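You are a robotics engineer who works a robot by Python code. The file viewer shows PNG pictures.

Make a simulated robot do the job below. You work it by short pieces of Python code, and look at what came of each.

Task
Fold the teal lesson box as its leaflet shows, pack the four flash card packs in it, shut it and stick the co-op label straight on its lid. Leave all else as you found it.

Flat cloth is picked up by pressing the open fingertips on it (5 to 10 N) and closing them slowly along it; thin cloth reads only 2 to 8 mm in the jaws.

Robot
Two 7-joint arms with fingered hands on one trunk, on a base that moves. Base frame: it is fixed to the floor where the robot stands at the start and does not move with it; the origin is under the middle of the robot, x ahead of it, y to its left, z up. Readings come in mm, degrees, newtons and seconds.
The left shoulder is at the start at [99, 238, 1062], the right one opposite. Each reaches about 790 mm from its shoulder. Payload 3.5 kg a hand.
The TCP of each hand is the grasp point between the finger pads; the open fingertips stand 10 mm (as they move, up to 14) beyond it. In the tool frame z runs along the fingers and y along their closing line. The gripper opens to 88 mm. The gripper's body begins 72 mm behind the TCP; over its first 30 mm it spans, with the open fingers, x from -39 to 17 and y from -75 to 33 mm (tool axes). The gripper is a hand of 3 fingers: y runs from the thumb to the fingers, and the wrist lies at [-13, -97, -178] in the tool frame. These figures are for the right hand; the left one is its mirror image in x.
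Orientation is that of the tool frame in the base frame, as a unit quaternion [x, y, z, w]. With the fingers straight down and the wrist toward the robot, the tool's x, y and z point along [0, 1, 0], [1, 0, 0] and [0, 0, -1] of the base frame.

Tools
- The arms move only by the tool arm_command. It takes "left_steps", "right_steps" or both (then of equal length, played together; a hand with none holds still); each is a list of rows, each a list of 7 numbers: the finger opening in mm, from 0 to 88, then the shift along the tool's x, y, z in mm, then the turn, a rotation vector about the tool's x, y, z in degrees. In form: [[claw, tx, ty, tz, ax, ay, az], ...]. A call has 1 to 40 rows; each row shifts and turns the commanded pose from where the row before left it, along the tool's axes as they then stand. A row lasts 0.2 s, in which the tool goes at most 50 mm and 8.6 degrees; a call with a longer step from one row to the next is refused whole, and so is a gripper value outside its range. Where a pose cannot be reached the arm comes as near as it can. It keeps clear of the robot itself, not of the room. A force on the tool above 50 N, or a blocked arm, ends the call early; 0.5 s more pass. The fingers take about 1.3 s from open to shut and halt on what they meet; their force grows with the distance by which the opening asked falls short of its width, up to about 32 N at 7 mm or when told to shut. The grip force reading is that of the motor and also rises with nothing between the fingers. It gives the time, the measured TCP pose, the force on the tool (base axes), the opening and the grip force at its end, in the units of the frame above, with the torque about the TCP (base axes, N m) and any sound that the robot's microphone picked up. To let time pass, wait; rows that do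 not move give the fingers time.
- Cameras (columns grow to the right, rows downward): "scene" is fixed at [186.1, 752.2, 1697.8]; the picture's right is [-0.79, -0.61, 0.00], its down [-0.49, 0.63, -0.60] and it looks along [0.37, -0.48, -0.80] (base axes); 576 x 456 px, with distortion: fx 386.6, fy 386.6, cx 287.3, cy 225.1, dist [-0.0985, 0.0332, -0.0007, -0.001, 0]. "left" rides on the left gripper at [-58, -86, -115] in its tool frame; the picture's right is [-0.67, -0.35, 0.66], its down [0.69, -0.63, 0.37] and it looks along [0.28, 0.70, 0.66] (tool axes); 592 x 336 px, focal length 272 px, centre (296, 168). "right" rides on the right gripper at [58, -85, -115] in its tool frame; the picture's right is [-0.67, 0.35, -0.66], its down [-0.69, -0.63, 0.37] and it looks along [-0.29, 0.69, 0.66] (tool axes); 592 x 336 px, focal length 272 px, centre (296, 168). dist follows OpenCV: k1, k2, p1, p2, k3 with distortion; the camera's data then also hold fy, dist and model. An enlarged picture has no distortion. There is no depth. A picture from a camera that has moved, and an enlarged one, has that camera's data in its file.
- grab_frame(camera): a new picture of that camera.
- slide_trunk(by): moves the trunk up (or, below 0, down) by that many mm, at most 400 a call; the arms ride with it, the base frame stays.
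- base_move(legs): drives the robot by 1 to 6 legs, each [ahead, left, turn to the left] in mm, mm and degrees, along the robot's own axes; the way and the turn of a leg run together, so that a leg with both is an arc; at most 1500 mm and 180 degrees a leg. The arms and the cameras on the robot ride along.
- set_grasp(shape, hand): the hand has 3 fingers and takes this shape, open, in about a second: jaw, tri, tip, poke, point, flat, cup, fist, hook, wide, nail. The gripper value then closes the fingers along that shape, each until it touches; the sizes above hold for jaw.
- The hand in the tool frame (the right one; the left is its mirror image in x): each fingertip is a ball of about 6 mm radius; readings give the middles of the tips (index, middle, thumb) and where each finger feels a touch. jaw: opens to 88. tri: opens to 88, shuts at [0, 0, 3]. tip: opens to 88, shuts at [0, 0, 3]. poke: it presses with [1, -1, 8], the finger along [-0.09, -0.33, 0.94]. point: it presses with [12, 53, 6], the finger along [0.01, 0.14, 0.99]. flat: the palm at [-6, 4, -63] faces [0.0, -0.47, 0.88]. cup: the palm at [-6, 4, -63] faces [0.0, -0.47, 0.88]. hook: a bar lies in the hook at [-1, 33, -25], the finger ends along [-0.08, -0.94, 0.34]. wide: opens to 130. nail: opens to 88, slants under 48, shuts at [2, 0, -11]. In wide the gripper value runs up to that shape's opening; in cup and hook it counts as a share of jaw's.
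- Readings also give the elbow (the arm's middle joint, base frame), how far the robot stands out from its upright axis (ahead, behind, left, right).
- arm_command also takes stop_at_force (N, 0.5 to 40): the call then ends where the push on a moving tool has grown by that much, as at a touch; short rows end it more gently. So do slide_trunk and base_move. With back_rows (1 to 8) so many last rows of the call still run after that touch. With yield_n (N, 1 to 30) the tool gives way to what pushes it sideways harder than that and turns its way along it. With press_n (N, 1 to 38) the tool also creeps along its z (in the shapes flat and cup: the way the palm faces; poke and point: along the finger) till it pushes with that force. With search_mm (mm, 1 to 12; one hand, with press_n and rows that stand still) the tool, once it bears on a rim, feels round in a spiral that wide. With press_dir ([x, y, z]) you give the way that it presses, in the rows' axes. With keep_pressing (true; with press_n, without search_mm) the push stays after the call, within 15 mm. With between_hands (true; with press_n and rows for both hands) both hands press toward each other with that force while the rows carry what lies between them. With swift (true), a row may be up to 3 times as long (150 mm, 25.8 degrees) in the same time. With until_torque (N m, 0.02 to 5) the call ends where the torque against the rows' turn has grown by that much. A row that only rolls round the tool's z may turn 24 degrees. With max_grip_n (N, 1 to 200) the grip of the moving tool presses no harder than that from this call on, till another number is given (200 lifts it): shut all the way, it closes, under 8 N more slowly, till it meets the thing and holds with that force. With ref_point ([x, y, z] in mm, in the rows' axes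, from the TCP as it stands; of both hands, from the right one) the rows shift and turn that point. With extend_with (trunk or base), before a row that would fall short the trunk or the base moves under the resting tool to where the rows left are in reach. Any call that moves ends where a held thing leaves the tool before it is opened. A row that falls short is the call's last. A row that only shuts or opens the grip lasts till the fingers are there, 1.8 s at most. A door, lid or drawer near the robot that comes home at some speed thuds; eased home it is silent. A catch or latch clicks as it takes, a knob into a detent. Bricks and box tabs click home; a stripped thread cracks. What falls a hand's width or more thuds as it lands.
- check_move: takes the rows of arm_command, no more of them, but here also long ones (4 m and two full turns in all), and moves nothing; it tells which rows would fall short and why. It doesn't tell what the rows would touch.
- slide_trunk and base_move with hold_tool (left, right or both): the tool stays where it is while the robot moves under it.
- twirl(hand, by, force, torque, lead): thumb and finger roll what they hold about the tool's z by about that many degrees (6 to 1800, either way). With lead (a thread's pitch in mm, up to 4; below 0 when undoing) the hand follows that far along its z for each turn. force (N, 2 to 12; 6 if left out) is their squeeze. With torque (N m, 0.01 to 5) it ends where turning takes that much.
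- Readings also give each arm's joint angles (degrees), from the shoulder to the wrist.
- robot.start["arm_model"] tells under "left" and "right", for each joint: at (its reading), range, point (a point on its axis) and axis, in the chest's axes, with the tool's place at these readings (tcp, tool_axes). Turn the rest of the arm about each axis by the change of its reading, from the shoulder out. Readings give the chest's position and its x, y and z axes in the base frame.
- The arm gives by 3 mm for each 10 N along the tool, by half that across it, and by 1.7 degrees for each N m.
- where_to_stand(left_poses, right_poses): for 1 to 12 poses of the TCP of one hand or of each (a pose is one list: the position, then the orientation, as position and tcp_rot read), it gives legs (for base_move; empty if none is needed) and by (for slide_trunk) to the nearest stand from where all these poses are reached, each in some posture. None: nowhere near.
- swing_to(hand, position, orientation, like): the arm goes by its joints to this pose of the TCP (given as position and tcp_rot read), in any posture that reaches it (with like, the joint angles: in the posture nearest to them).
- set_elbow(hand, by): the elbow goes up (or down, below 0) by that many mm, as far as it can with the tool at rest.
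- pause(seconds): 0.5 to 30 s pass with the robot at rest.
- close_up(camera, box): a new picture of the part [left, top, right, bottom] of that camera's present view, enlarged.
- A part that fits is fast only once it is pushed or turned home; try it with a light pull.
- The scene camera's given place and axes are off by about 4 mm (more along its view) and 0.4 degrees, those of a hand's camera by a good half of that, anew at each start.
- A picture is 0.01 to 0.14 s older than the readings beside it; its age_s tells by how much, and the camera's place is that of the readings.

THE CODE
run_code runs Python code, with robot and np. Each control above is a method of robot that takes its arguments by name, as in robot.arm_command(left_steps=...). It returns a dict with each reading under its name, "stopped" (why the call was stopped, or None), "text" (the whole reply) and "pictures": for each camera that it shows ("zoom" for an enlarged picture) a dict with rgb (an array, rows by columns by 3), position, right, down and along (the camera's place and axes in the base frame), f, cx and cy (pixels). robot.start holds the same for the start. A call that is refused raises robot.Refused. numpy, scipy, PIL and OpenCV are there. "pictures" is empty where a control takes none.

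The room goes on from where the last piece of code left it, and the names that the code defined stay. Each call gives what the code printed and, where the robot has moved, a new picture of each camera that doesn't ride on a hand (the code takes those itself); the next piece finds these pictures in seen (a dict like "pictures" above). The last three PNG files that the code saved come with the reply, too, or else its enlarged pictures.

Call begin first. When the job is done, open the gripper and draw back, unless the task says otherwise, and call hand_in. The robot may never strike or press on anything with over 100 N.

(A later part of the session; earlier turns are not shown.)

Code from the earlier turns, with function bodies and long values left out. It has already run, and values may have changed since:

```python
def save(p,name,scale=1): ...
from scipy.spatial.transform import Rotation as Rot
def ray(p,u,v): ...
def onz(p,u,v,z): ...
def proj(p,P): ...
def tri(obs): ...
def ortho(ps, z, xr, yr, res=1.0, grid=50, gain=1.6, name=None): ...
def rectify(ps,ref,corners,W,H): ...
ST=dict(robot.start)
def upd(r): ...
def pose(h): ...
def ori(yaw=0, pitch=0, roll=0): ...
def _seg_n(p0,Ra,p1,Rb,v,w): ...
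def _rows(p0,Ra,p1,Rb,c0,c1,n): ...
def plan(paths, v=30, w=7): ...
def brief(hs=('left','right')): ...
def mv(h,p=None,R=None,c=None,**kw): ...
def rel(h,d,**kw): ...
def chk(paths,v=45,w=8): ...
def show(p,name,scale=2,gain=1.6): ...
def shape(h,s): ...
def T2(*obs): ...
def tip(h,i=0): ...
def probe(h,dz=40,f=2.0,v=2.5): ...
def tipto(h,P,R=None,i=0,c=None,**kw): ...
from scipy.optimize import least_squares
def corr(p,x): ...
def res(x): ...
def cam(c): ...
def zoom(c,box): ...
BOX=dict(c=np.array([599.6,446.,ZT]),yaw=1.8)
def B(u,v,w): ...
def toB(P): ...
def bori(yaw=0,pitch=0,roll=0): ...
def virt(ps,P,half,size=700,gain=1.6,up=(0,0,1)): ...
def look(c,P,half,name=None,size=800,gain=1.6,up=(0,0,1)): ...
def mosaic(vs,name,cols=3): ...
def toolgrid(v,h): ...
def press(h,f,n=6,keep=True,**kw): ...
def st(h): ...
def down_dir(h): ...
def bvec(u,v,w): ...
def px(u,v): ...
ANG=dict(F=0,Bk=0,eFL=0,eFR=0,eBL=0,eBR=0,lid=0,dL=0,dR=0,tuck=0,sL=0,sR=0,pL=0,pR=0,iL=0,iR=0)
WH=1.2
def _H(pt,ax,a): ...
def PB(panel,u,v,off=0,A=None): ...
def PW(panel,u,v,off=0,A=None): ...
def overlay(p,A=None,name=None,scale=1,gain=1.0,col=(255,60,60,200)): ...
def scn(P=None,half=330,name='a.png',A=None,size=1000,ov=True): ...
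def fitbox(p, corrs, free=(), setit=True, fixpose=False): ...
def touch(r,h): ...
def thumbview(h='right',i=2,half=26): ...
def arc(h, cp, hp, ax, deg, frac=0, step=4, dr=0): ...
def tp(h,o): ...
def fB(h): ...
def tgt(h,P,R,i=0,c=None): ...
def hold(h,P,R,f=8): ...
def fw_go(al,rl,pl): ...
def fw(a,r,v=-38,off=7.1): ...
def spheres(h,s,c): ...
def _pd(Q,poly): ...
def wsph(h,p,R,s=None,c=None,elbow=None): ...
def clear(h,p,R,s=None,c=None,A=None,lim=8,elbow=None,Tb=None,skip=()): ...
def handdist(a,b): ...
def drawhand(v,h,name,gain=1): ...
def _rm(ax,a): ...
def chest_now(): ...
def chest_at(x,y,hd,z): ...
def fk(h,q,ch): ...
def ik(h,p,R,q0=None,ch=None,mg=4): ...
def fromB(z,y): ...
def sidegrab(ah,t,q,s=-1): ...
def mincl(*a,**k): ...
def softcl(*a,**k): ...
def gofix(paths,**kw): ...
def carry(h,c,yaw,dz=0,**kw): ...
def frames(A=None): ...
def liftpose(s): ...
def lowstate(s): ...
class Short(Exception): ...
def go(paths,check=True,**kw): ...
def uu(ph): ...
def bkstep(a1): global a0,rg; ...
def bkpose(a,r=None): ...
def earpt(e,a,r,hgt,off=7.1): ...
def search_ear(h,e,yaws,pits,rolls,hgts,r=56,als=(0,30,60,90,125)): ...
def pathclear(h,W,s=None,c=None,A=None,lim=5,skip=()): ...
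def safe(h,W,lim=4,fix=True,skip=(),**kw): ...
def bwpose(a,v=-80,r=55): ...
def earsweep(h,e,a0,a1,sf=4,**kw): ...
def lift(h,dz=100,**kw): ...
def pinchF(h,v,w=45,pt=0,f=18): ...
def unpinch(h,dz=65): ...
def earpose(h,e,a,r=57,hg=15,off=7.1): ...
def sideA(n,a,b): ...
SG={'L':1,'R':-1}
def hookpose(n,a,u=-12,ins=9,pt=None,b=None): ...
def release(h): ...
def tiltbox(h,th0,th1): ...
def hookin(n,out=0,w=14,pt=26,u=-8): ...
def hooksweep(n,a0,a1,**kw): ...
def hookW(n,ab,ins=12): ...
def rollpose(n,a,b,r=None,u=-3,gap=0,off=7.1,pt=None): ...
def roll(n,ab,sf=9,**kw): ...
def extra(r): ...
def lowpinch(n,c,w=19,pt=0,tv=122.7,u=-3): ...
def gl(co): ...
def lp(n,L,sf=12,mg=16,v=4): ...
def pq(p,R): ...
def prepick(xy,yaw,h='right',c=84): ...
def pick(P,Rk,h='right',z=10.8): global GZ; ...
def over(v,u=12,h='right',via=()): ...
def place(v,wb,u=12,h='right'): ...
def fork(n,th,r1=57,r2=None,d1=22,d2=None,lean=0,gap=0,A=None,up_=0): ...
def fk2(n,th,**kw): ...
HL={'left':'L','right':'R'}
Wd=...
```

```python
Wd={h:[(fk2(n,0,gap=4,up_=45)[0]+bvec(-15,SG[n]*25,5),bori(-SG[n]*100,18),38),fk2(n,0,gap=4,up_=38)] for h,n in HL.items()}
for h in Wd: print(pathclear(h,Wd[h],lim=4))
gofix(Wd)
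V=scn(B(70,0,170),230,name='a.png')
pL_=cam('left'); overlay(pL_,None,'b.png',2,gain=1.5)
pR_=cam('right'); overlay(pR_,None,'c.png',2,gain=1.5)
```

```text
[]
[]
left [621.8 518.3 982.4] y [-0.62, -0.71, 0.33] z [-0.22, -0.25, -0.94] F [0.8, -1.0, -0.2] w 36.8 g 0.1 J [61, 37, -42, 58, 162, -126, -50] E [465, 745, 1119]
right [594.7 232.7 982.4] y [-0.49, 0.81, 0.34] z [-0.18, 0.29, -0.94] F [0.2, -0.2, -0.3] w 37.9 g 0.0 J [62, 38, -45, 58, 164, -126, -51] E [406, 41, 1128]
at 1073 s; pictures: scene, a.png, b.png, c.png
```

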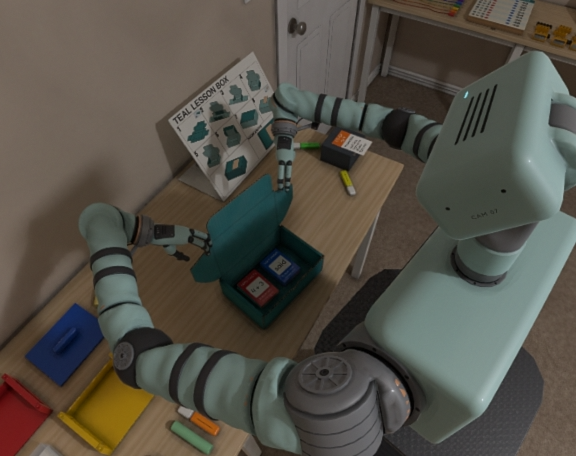

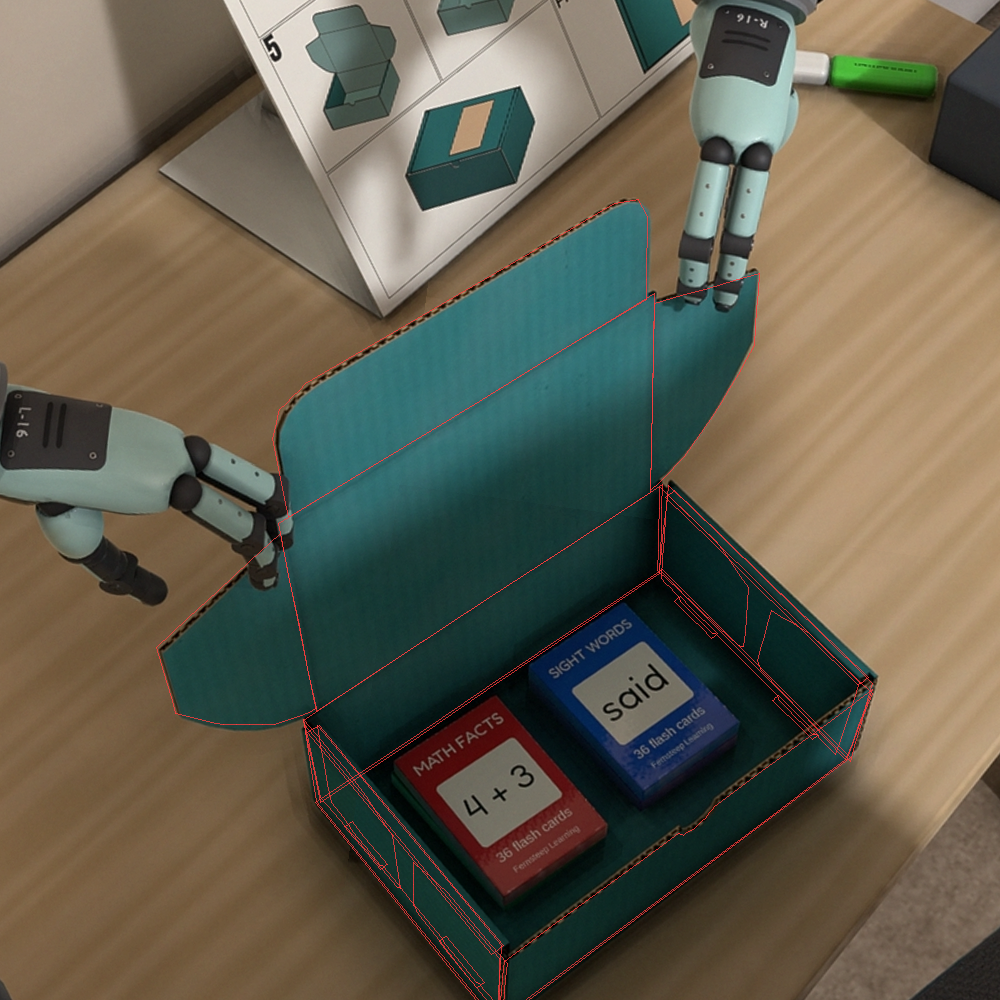

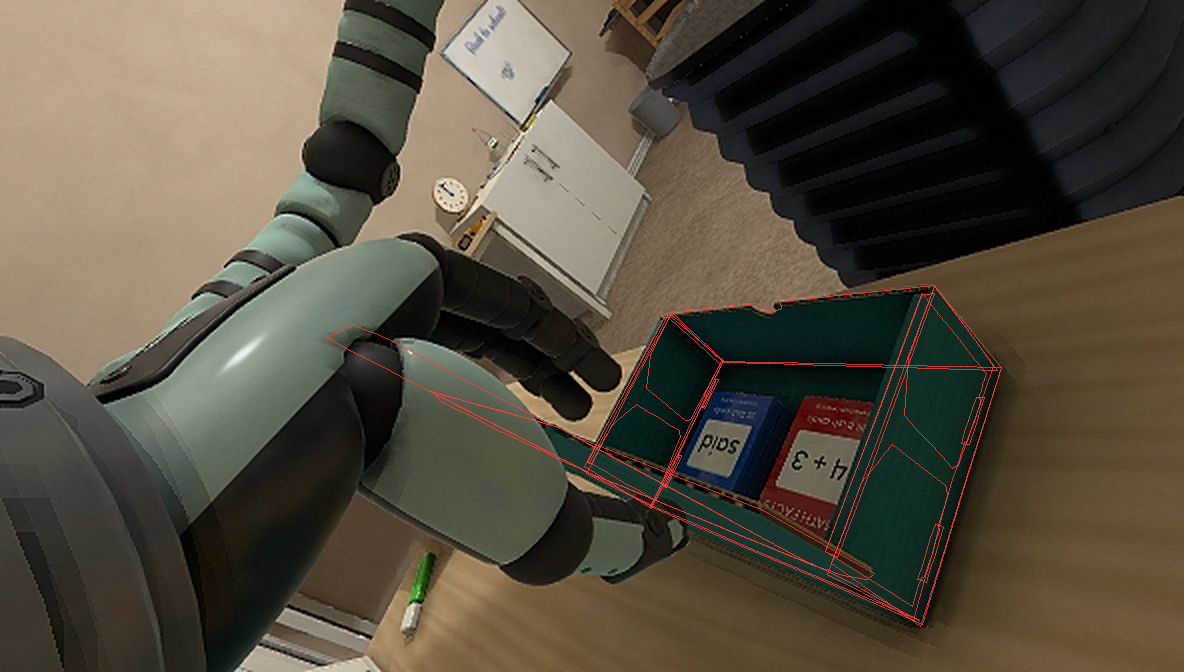

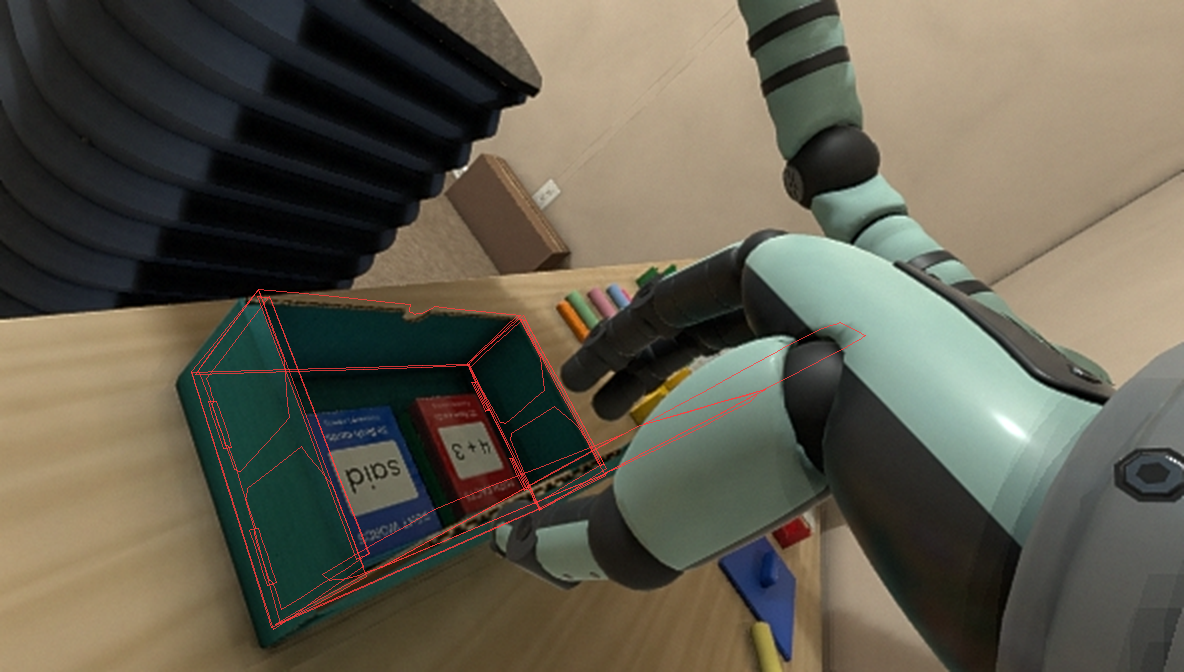

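```python
r=go({h:[fk2(n,0,gap=4)] for h,n in HL.items()},v=5,stop_at_force=2.5); r2=upd(robot.pause(seconds=0.5)); print(touch(r2,'left'),touch(r2,'right'))
def fold2(ths,sf=8,**kw):
    ths=[(t,t) if np.isscalar(t) else t for t in ths]
    r=go({h:[fk2(n,t[i],**kw) for t in ths] for i,(h,n) in enumerate(HL.items())},v=4,w=3,quiet=True,stop_at_force=sf,max_grip_n=14);r2=upd(robot.pause(seconds=0.6));extra(r2)
    for h in HL: print(ths[-1],h,fB(h),ST[h+'_moment'],'w',ST[h+'_gripper_width'],'g',ST[h+'_grasp_force'],touch(r2,h))
    if r['stopped']: raise Short('force stop')
    ANG.update(dL=ths[-1][0],dR=ths[-1][1])
if not r['stopped']: fold2([2,10,20,30])
V=scn(B(60,0,150),210,name='a.png')
pL_=cam('left'); overlay(pL_,None,'b.png',2,gain=1.5)
pR_=cam('right'); overlay(pR_,None,'c.png',2,gain=1.5)
```

```text
left [616.7 519.9 946.2] y [-0.62, -0.71, 0.34] z [-0.23, -0.25, -0.94] F [0.8, 0.3, 0.0] w 36.8 g 0.1 J [59, 34, -42, 55, 158, -125, -54] E [458, 734, 1104]
right [596.4 233.9 943.1] y [-0.49, 0.81, 0.33] z [-0.18, 0.28, -0.94] F [0.6, 0.5, -0.1] w 37.9 g 0.1 J [60, 35, -45, 54, 159, -124, -56] E [400, 50, 1112]
None None
(30, 30) left [ 0.1 -0.3  0.6] [-0.01, -0.02, -0.08] w 27.9 g 2.1 left_touch: [-, [13.5, 19.8, 2.8], [-1.3, -15.5, 1.4]]
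(30, 30) right [ 0.2  0.4 -0. ] [0.03, -0.02, 0.12] w 30.4 g 0.1 right_touch: [-, [-13.1, 18.6, 2.8], [3.5, -19.9, 3.1]]
at 1079 s; pictures: scene, a.png, b.png, c.png
```

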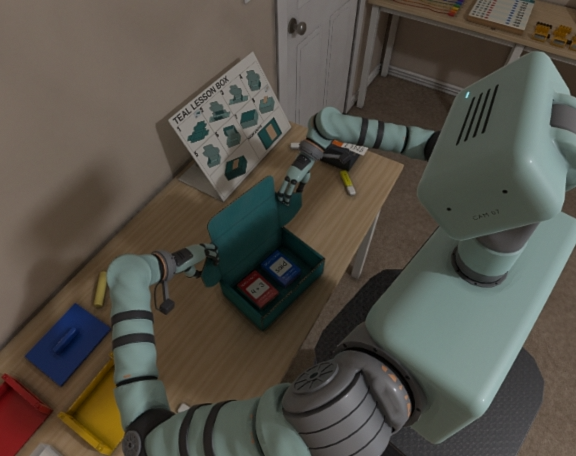

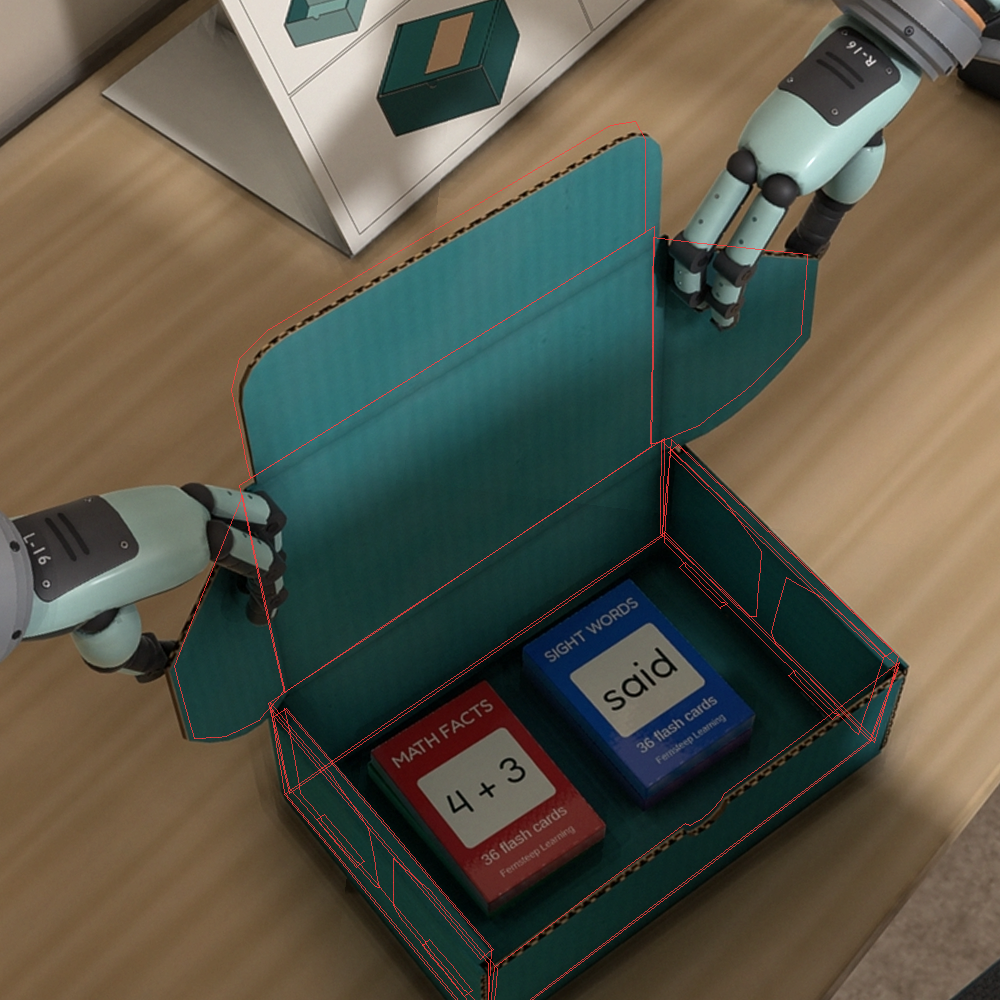

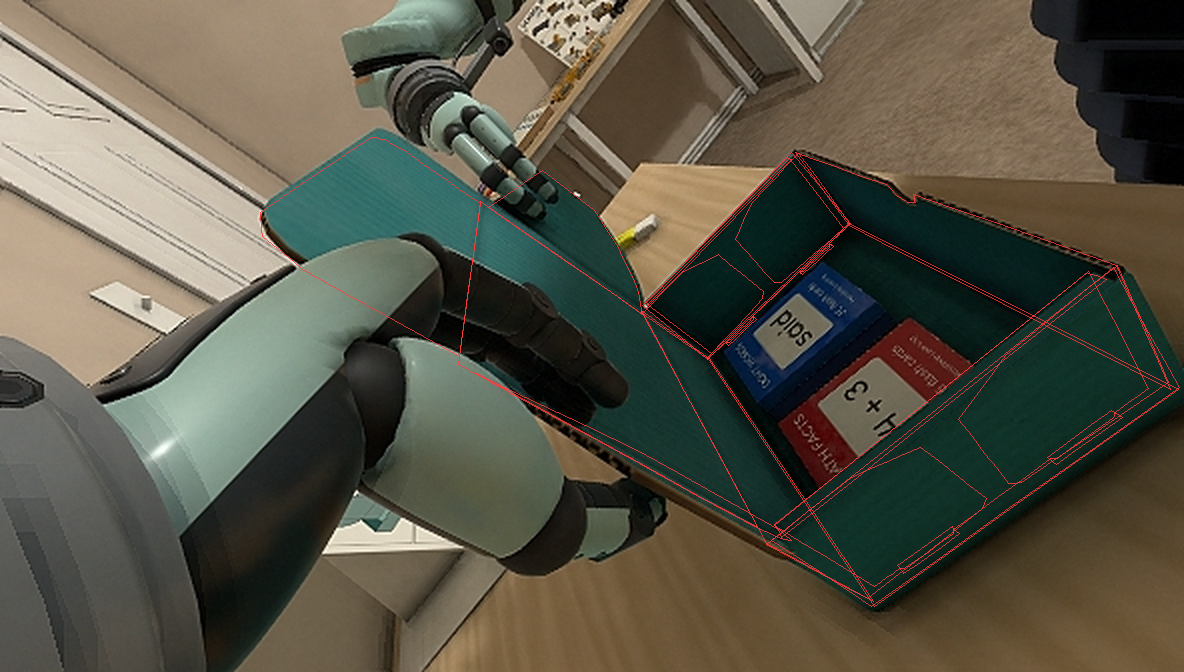

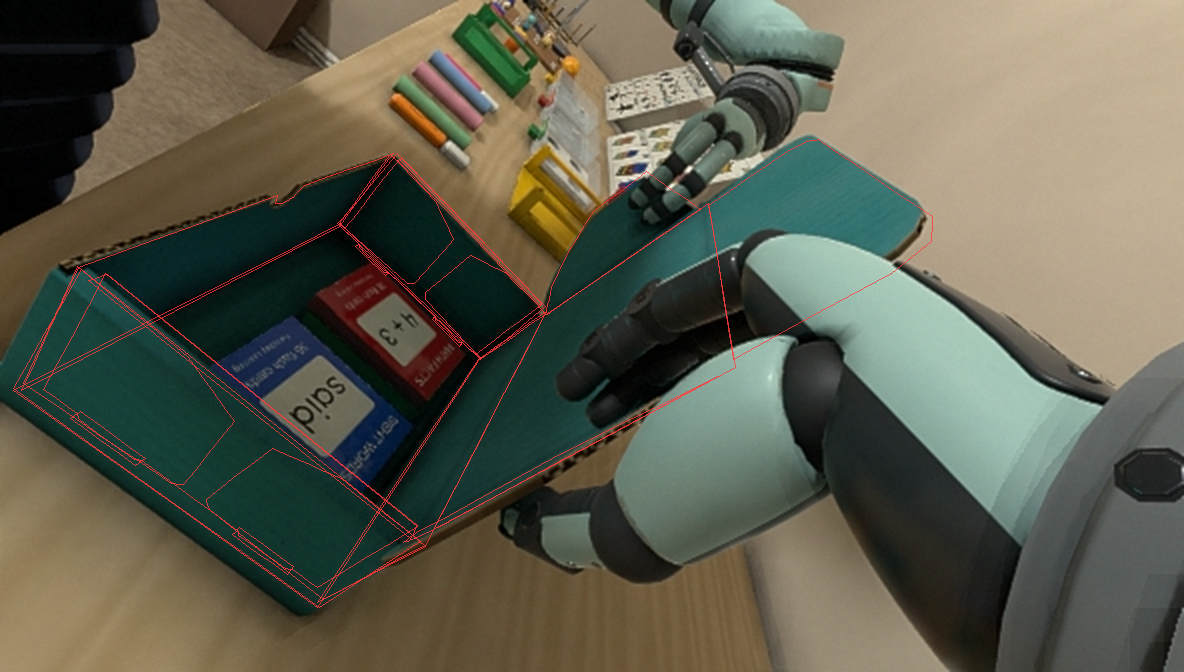

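```python
V=scn(B(0,0,40),165,name='a.png')
v1=look('scene',B(75,-112,75),45,size=800,gain=2.2); overlay(v1,None,'b.png')
v2=look('scene',B(75,112,70),45,size=800,gain=2.2); overlay(v2,None,'c.png')
```

```text
at 1079 s; pictures: a.png, b.png, c.png
```

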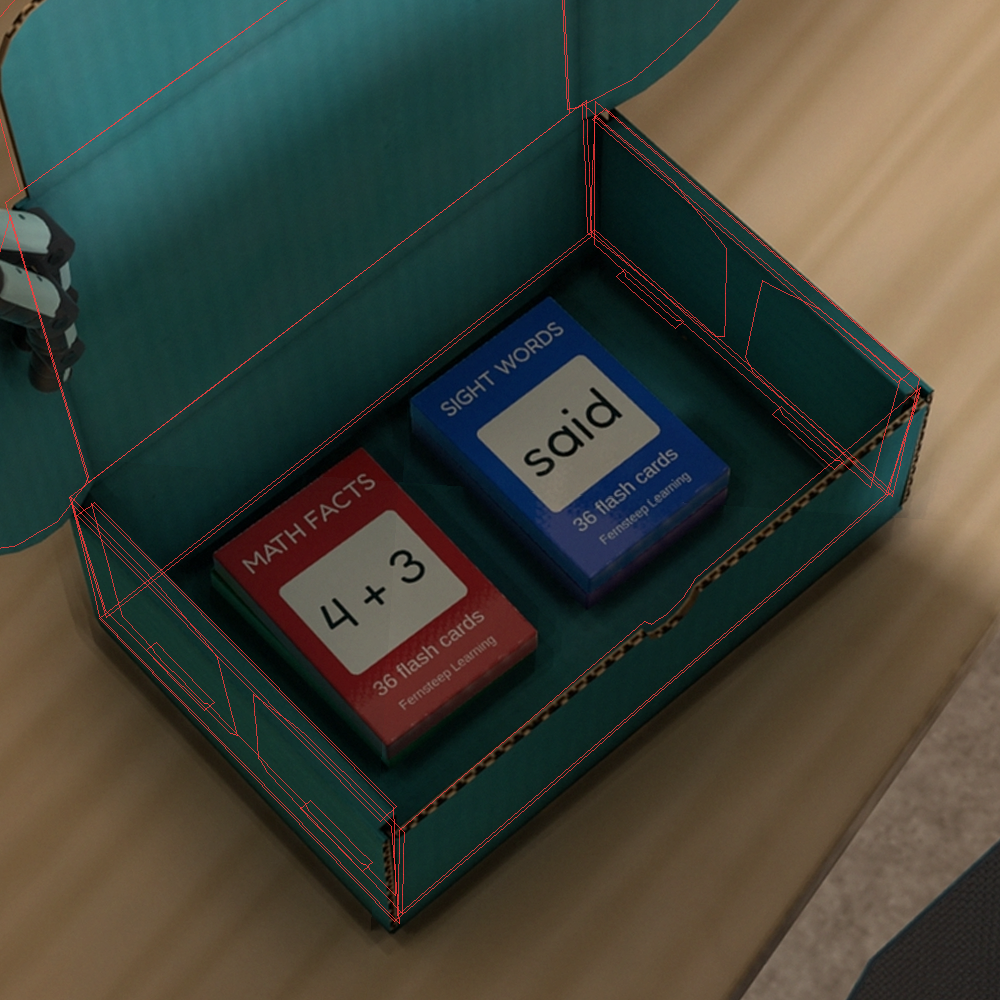

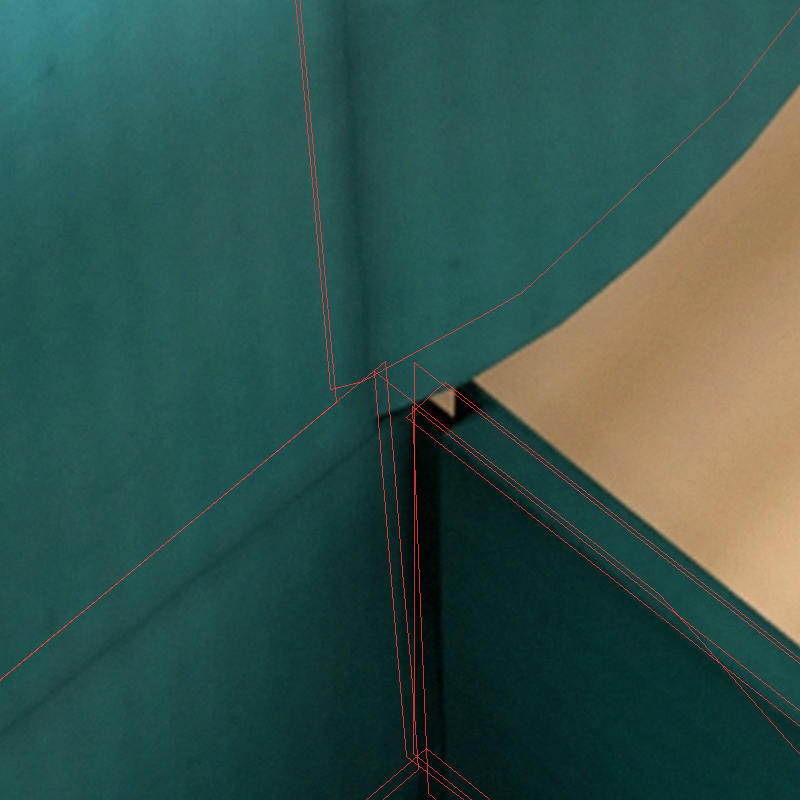

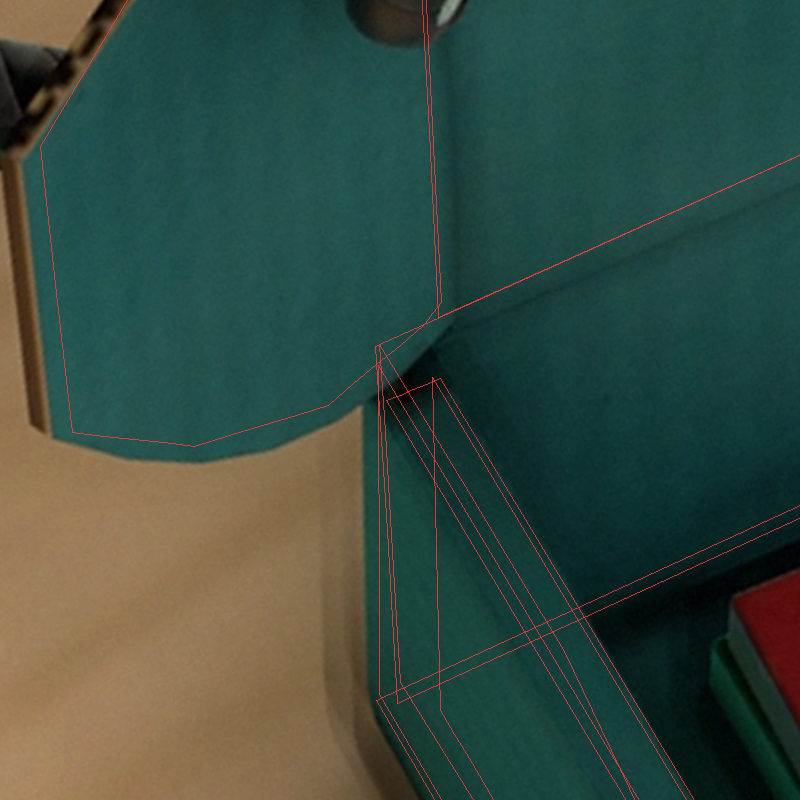

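```python
def fitbox(p,corrs,free=(),setit=True,fixpose=False):
    # corrs: ([pic,]panel,u,v,px,py[,off])
    c0=BOX['c'].copy();y0=BOX['yaw']
    def res(x):
        BOX['c']=c0+[x[0],x[1],0];BOX['yaw']=y0+x[2];A=dict(zip(free,x[3:]));e=[]
        for c in corrs:
            q=p
            if isinstance(c[0],dict): q=c[0];c=c[1:]
            W=PW(c[0],c[1],c[2],c[5] if len(c)>5 else 1,A);D=np.linalg.norm(W-np.array(q['position']))
            e.append((proj(q,W)[0]-c[3:5])*D/q['f'])
        return np.concatenate(e+[x[:3]*(100 if fixpose else 0.001)])
    s=least_squares(res,np.array([0,0,0]+[ANG[k] for k in free],float));e=res(s.x)
    print('pose',BOX['c'],round(BOX['yaw'],2),{k:round(float(x),1) for k,x in zip(free,s.x[3:])},'res',e[:-3])
    if setit: ANG.update(dict(zip(free,map(float,s.x[3:]))))
    else: BOX['c']=c0;BOX['yaw']=y0
Cs=[('sL',-75.3,115.6,394,931,-1),('sR',-75.3,-115.6,903,507,-1),('sR',-75.3,-194.8,932,391,-1),('sR',75.3,-194.8,610,107,-1),('sL',75.3,194.8,70,503,-1),('sL',-75.3,194.8,381,828,-1),('sL',75.3,115.6,100,620,-1),('F',-150.6,11,645,633,0),('F',-150.6,-11,699,588,0)]
fitbox(V,Cs,free=('F',),setit=False)
fold2([40,50,60,68])
V=scn(B(40,0,120),210,name='a.png')
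pL_=cam('left'); overlay(pL_,None,'b.png',2,gain=1.5)
pR_=cam('right'); overlay(pR_,None,'c.png',2,gain=1.5)
```

```text
pose [519.6 384.  760.3] -6.01 {'F': 87.6} res [-1.1  0.3  0.3 -0.2 -0.1 -1.3  1.2 -1.1  0.   0.5  0.4  1.9 -0.5 -0.5  0.3 -0.4 -0.4  0.5]
(68, 68) left [-0.4 -0.5  0.7] [0.05, 0.02, -0.08] w 20.3 g 1.2 left_touch: [-, [11.2, 15.1, 3.0], [-2.1, -12.7, 2.2]]
(68, 68) right [ 0.7 -0.2  0.9] [-0.03, -0.02, 0.06] w 18.6 g 1.1 right_touch: [-, [-11.9, 14.6, 2.3], [1.5, -12.1, 2.9]]
at 1083 s; pictures: scene, a.png, b.png, c.png
```

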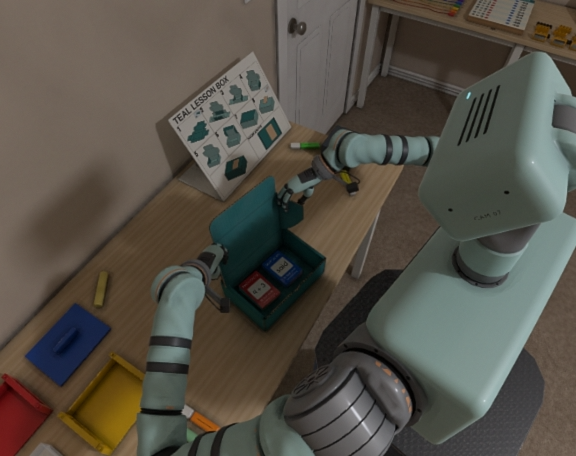

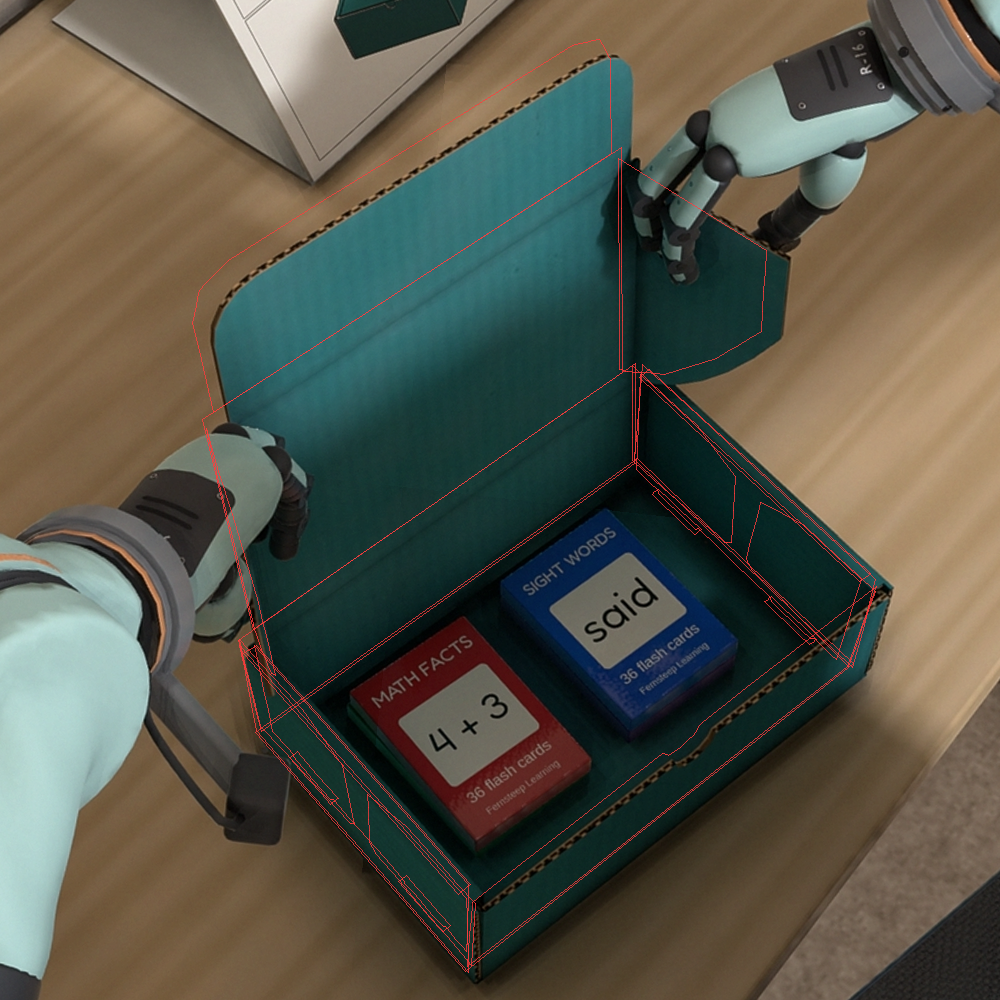

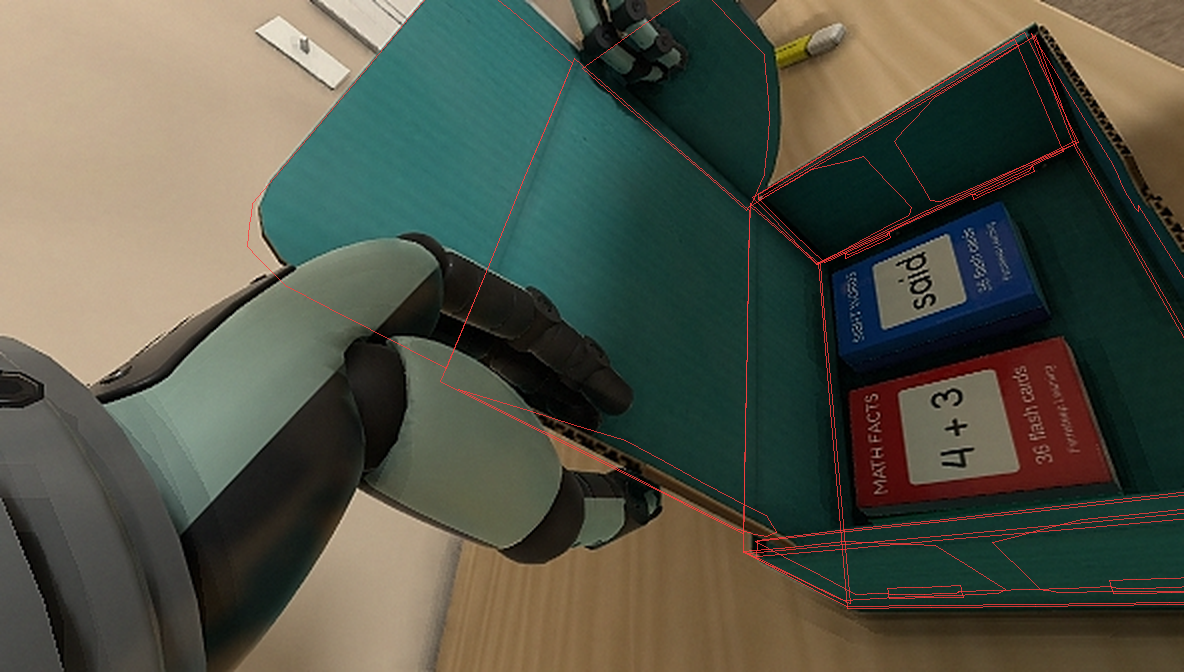

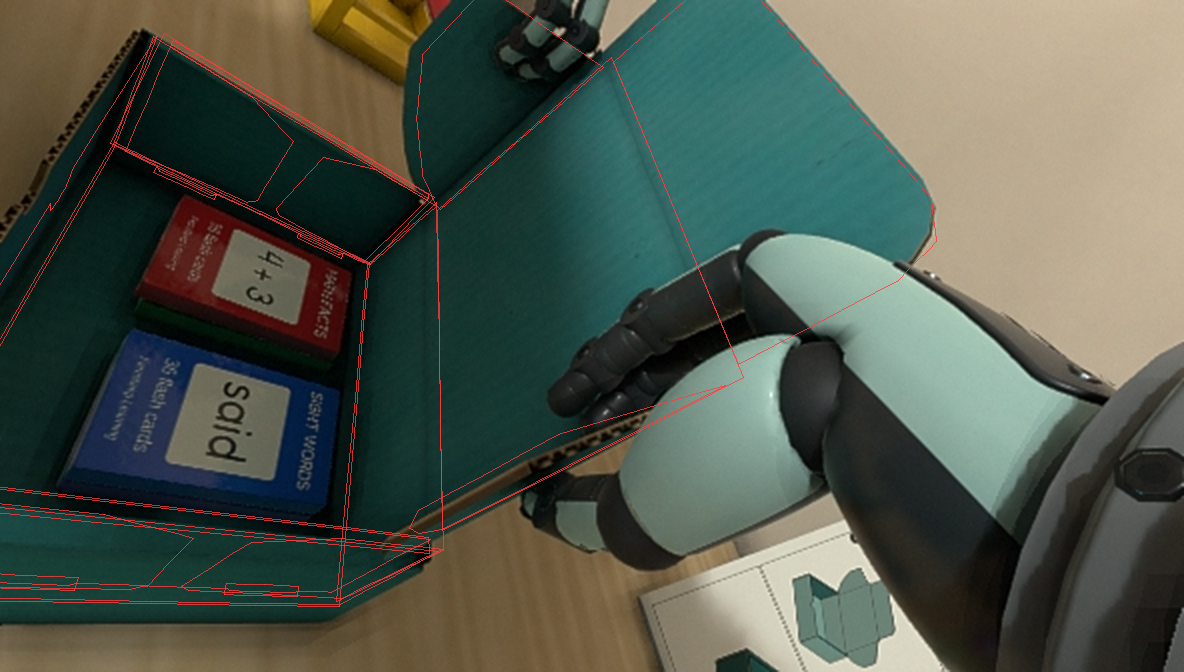

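```python
fold2([76,84,92,100,108])
V=scn(B(40,0,120),210,name='a.png')
pL_=cam('left'); overlay(pL_,None,'b.png',2,gain=1.5)
pR_=cam('right'); overlay(pR_,None,'c.png',2,gain=1.5)
```

```text
(108, 108) left [0.3 1.8 0.7] [-0.02, -0.01, 0.01] w 11.0 g 0.0 left_touch: [-, -, [-0.6, -6.1, 3.0]]
(108, 108) right [-0.4 -1.5  0.1] [-0.01, 0.02, 0.05] w 9.6 g 1.7 right_touch: [-, [-11.6, 6.0, 1.0], [1.0, -5.5, 3.5]]
at 1086 s; pictures: scene, a.png, b.png, c.png
```

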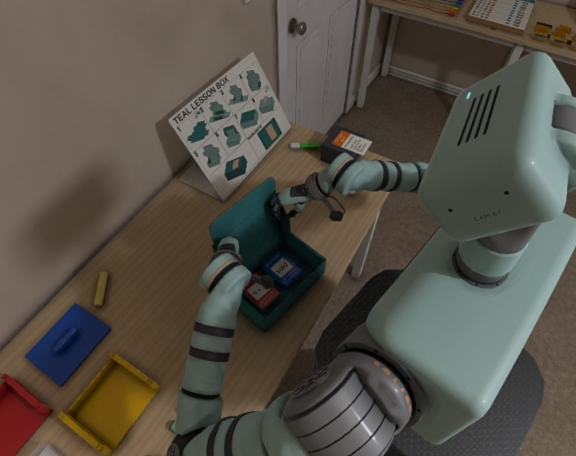

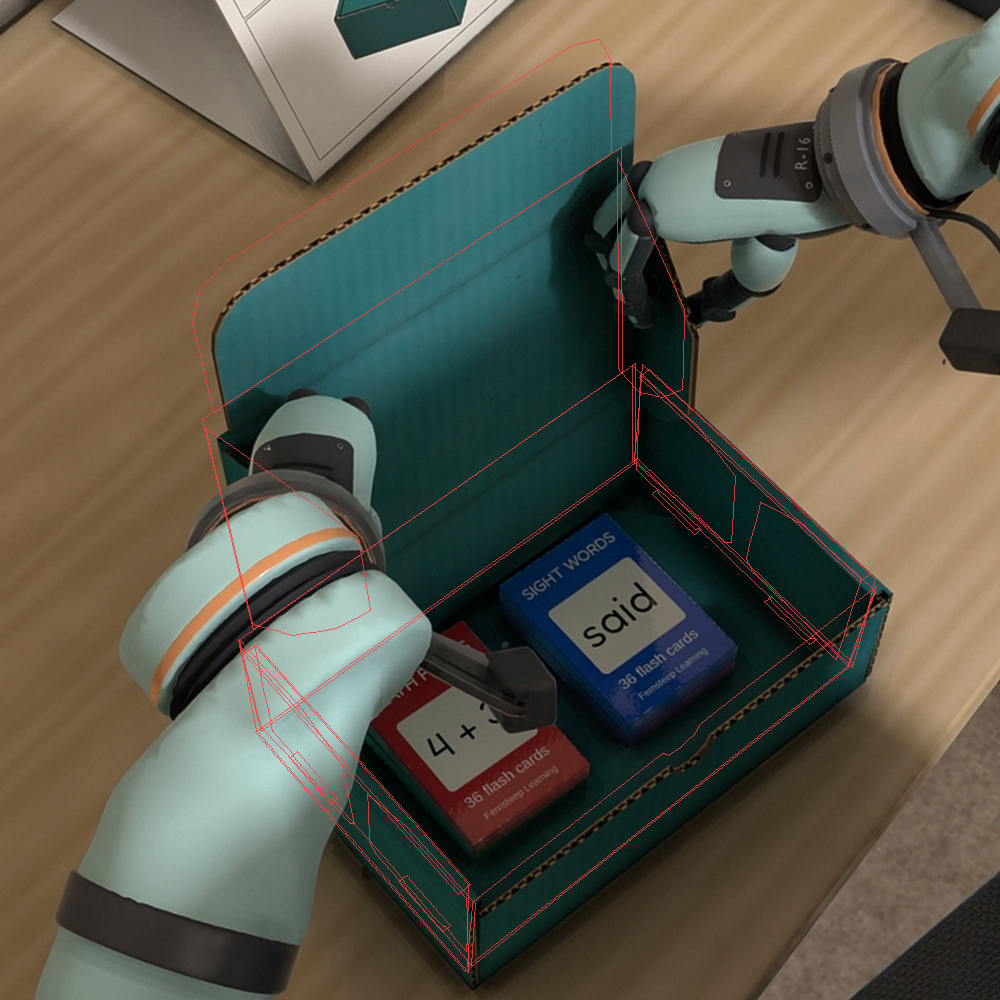

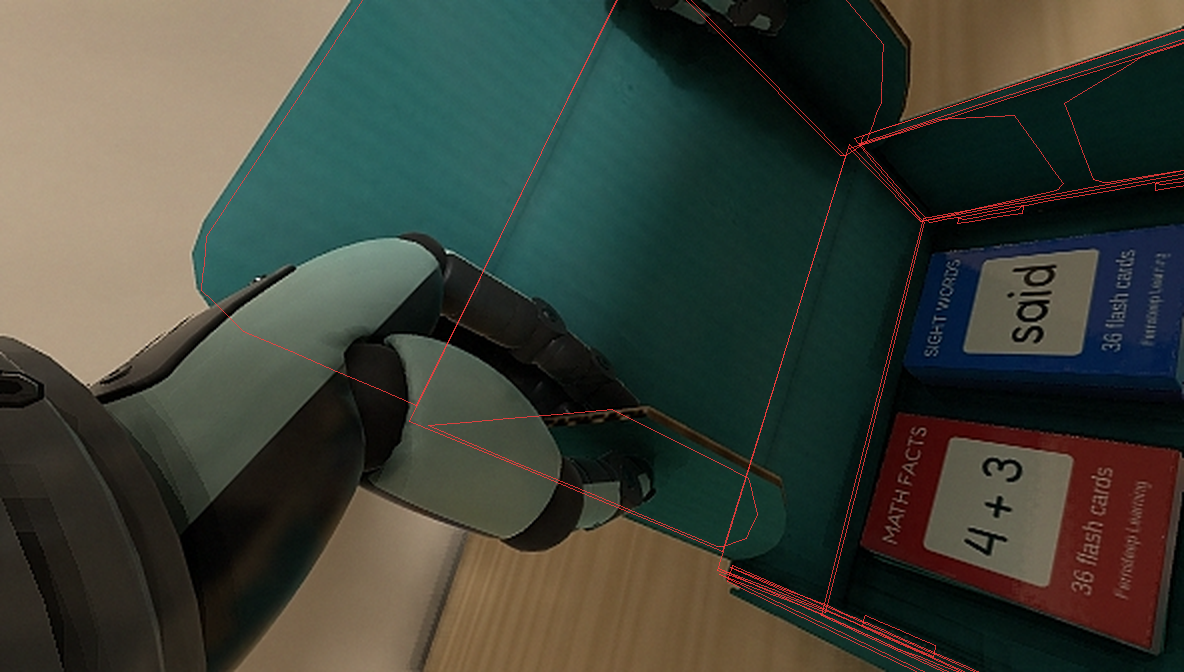

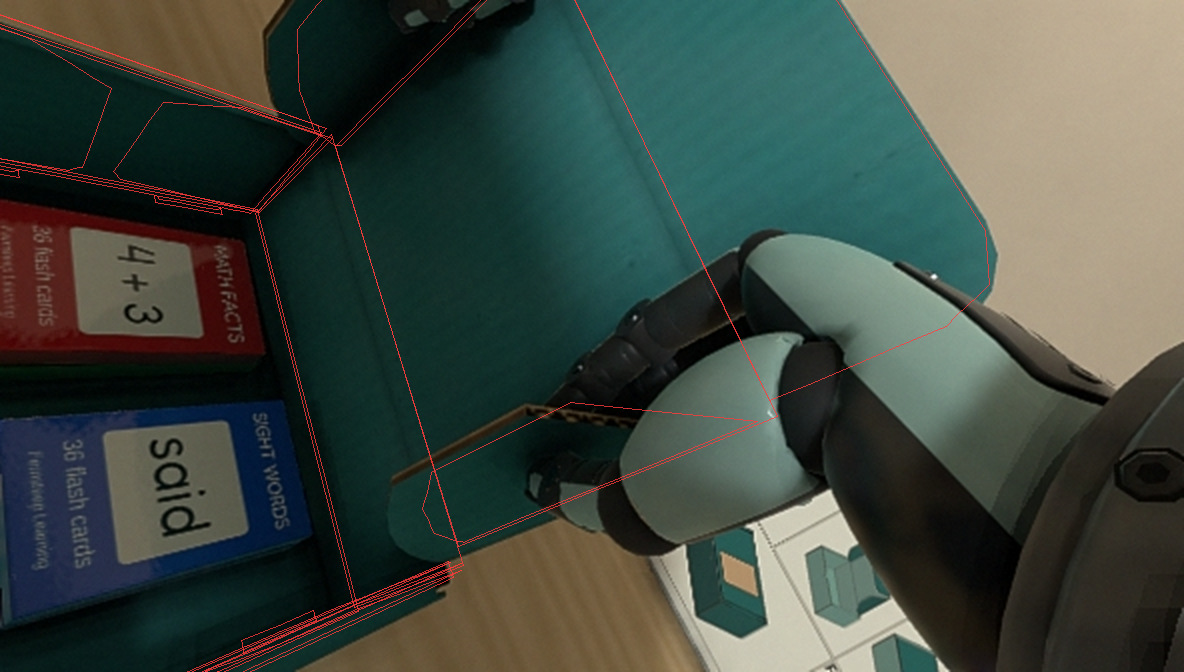

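```python
Cs=[('sL',-75.3,115.6,476,989,-1),('sR',-75.3,-115.6,866,680,-1),('sR',-75.3,-194.8,893,595,-1),('F',-150.6,11,671,770,0),('F',-150.6,-11,717,736,0),('lid',296.1,105.3,219,437,0),('dR',266,-172.6,697,331,0),
 (pL_,'dL',266,172.6,647/2,406/2,0),(pL_,'dL',215,172.8,783/2,484/2,0),(pR_,'dR',266,-172.6,527/2,405/2,0),(pR_,'dR',215,-172.8,391/2,481/2,0),('tuck',367.2,-81,605,64,0),('tuck',367.2,81,236,293,0)]
OLD=(BOX['c'].copy(),BOX['yaw'])
fitbox(V,Cs,free=('F','lid','dL','dR'),setit=True)
overlay(V,None,'a.png');overlay(pL_,None,'b.png',2,gain=1.5);overlay(pR_,None,'c.png',2,gain=1.5)
for h,n in HL.items():
    Ti=np.linalg.inv(frames()['d'+n]);print(h,[ (Ti@np.append(toB(tip(h,i)),1))[:3]-[0,SG[n]*105.3,WH] for i in (0,1,2)], clear(h,*pose(h),lim=6))
```

```text
pose [513.9 385.2 760.3] -5.09 {'F': 88.0, 'lid': 1.7, 'dL': 111.2, 'dR': 109.3} res [-0.8  1.   0.7  0.1 -0.4 -1.3  1.  -0.4 -1.7  1.  -0.1  1.1  2.3  0.7  0.   0.9 -0.7 -0.7  0.5 -0.5  0.3 -1.4 -3.3  1.2  4.8 -3.1]
left [array([251.6,  39.3,  15.5]), array([253.6,  26.4,   9.6]), array([248.3,  43.4,  -4.6])] [(-1.3, 'thbT', 'dL'), (2.5, 'midT', 'dL'), (3.5, 'thbD', 'dL'), (3.8, 'midM', 'lid'), (3.8, 'midP', 'lid'), (5.7, 'midD', 'dL')]
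right [array([253.9, -37.5,  15.2]), array([255.5, -24. ,   7.8]), array([251.1, -40.9,  -4.1])] [(-1.9, 'thbT', 'dR'), (1.1, 'midM', 'lid'), (1.1, 'midP', 'lid'), (2.5, 'midT', 'dR'), (2.7, 'thbD', 'dR'), (2.9, 'midM', 'tuck'), (2.9, 'midP', 'tuck'), (5.8, 'midD', 'dR'), (5.9, 'midD', 'lid')]
at 1086 s; pictures: a.png, b.png, c.png
```

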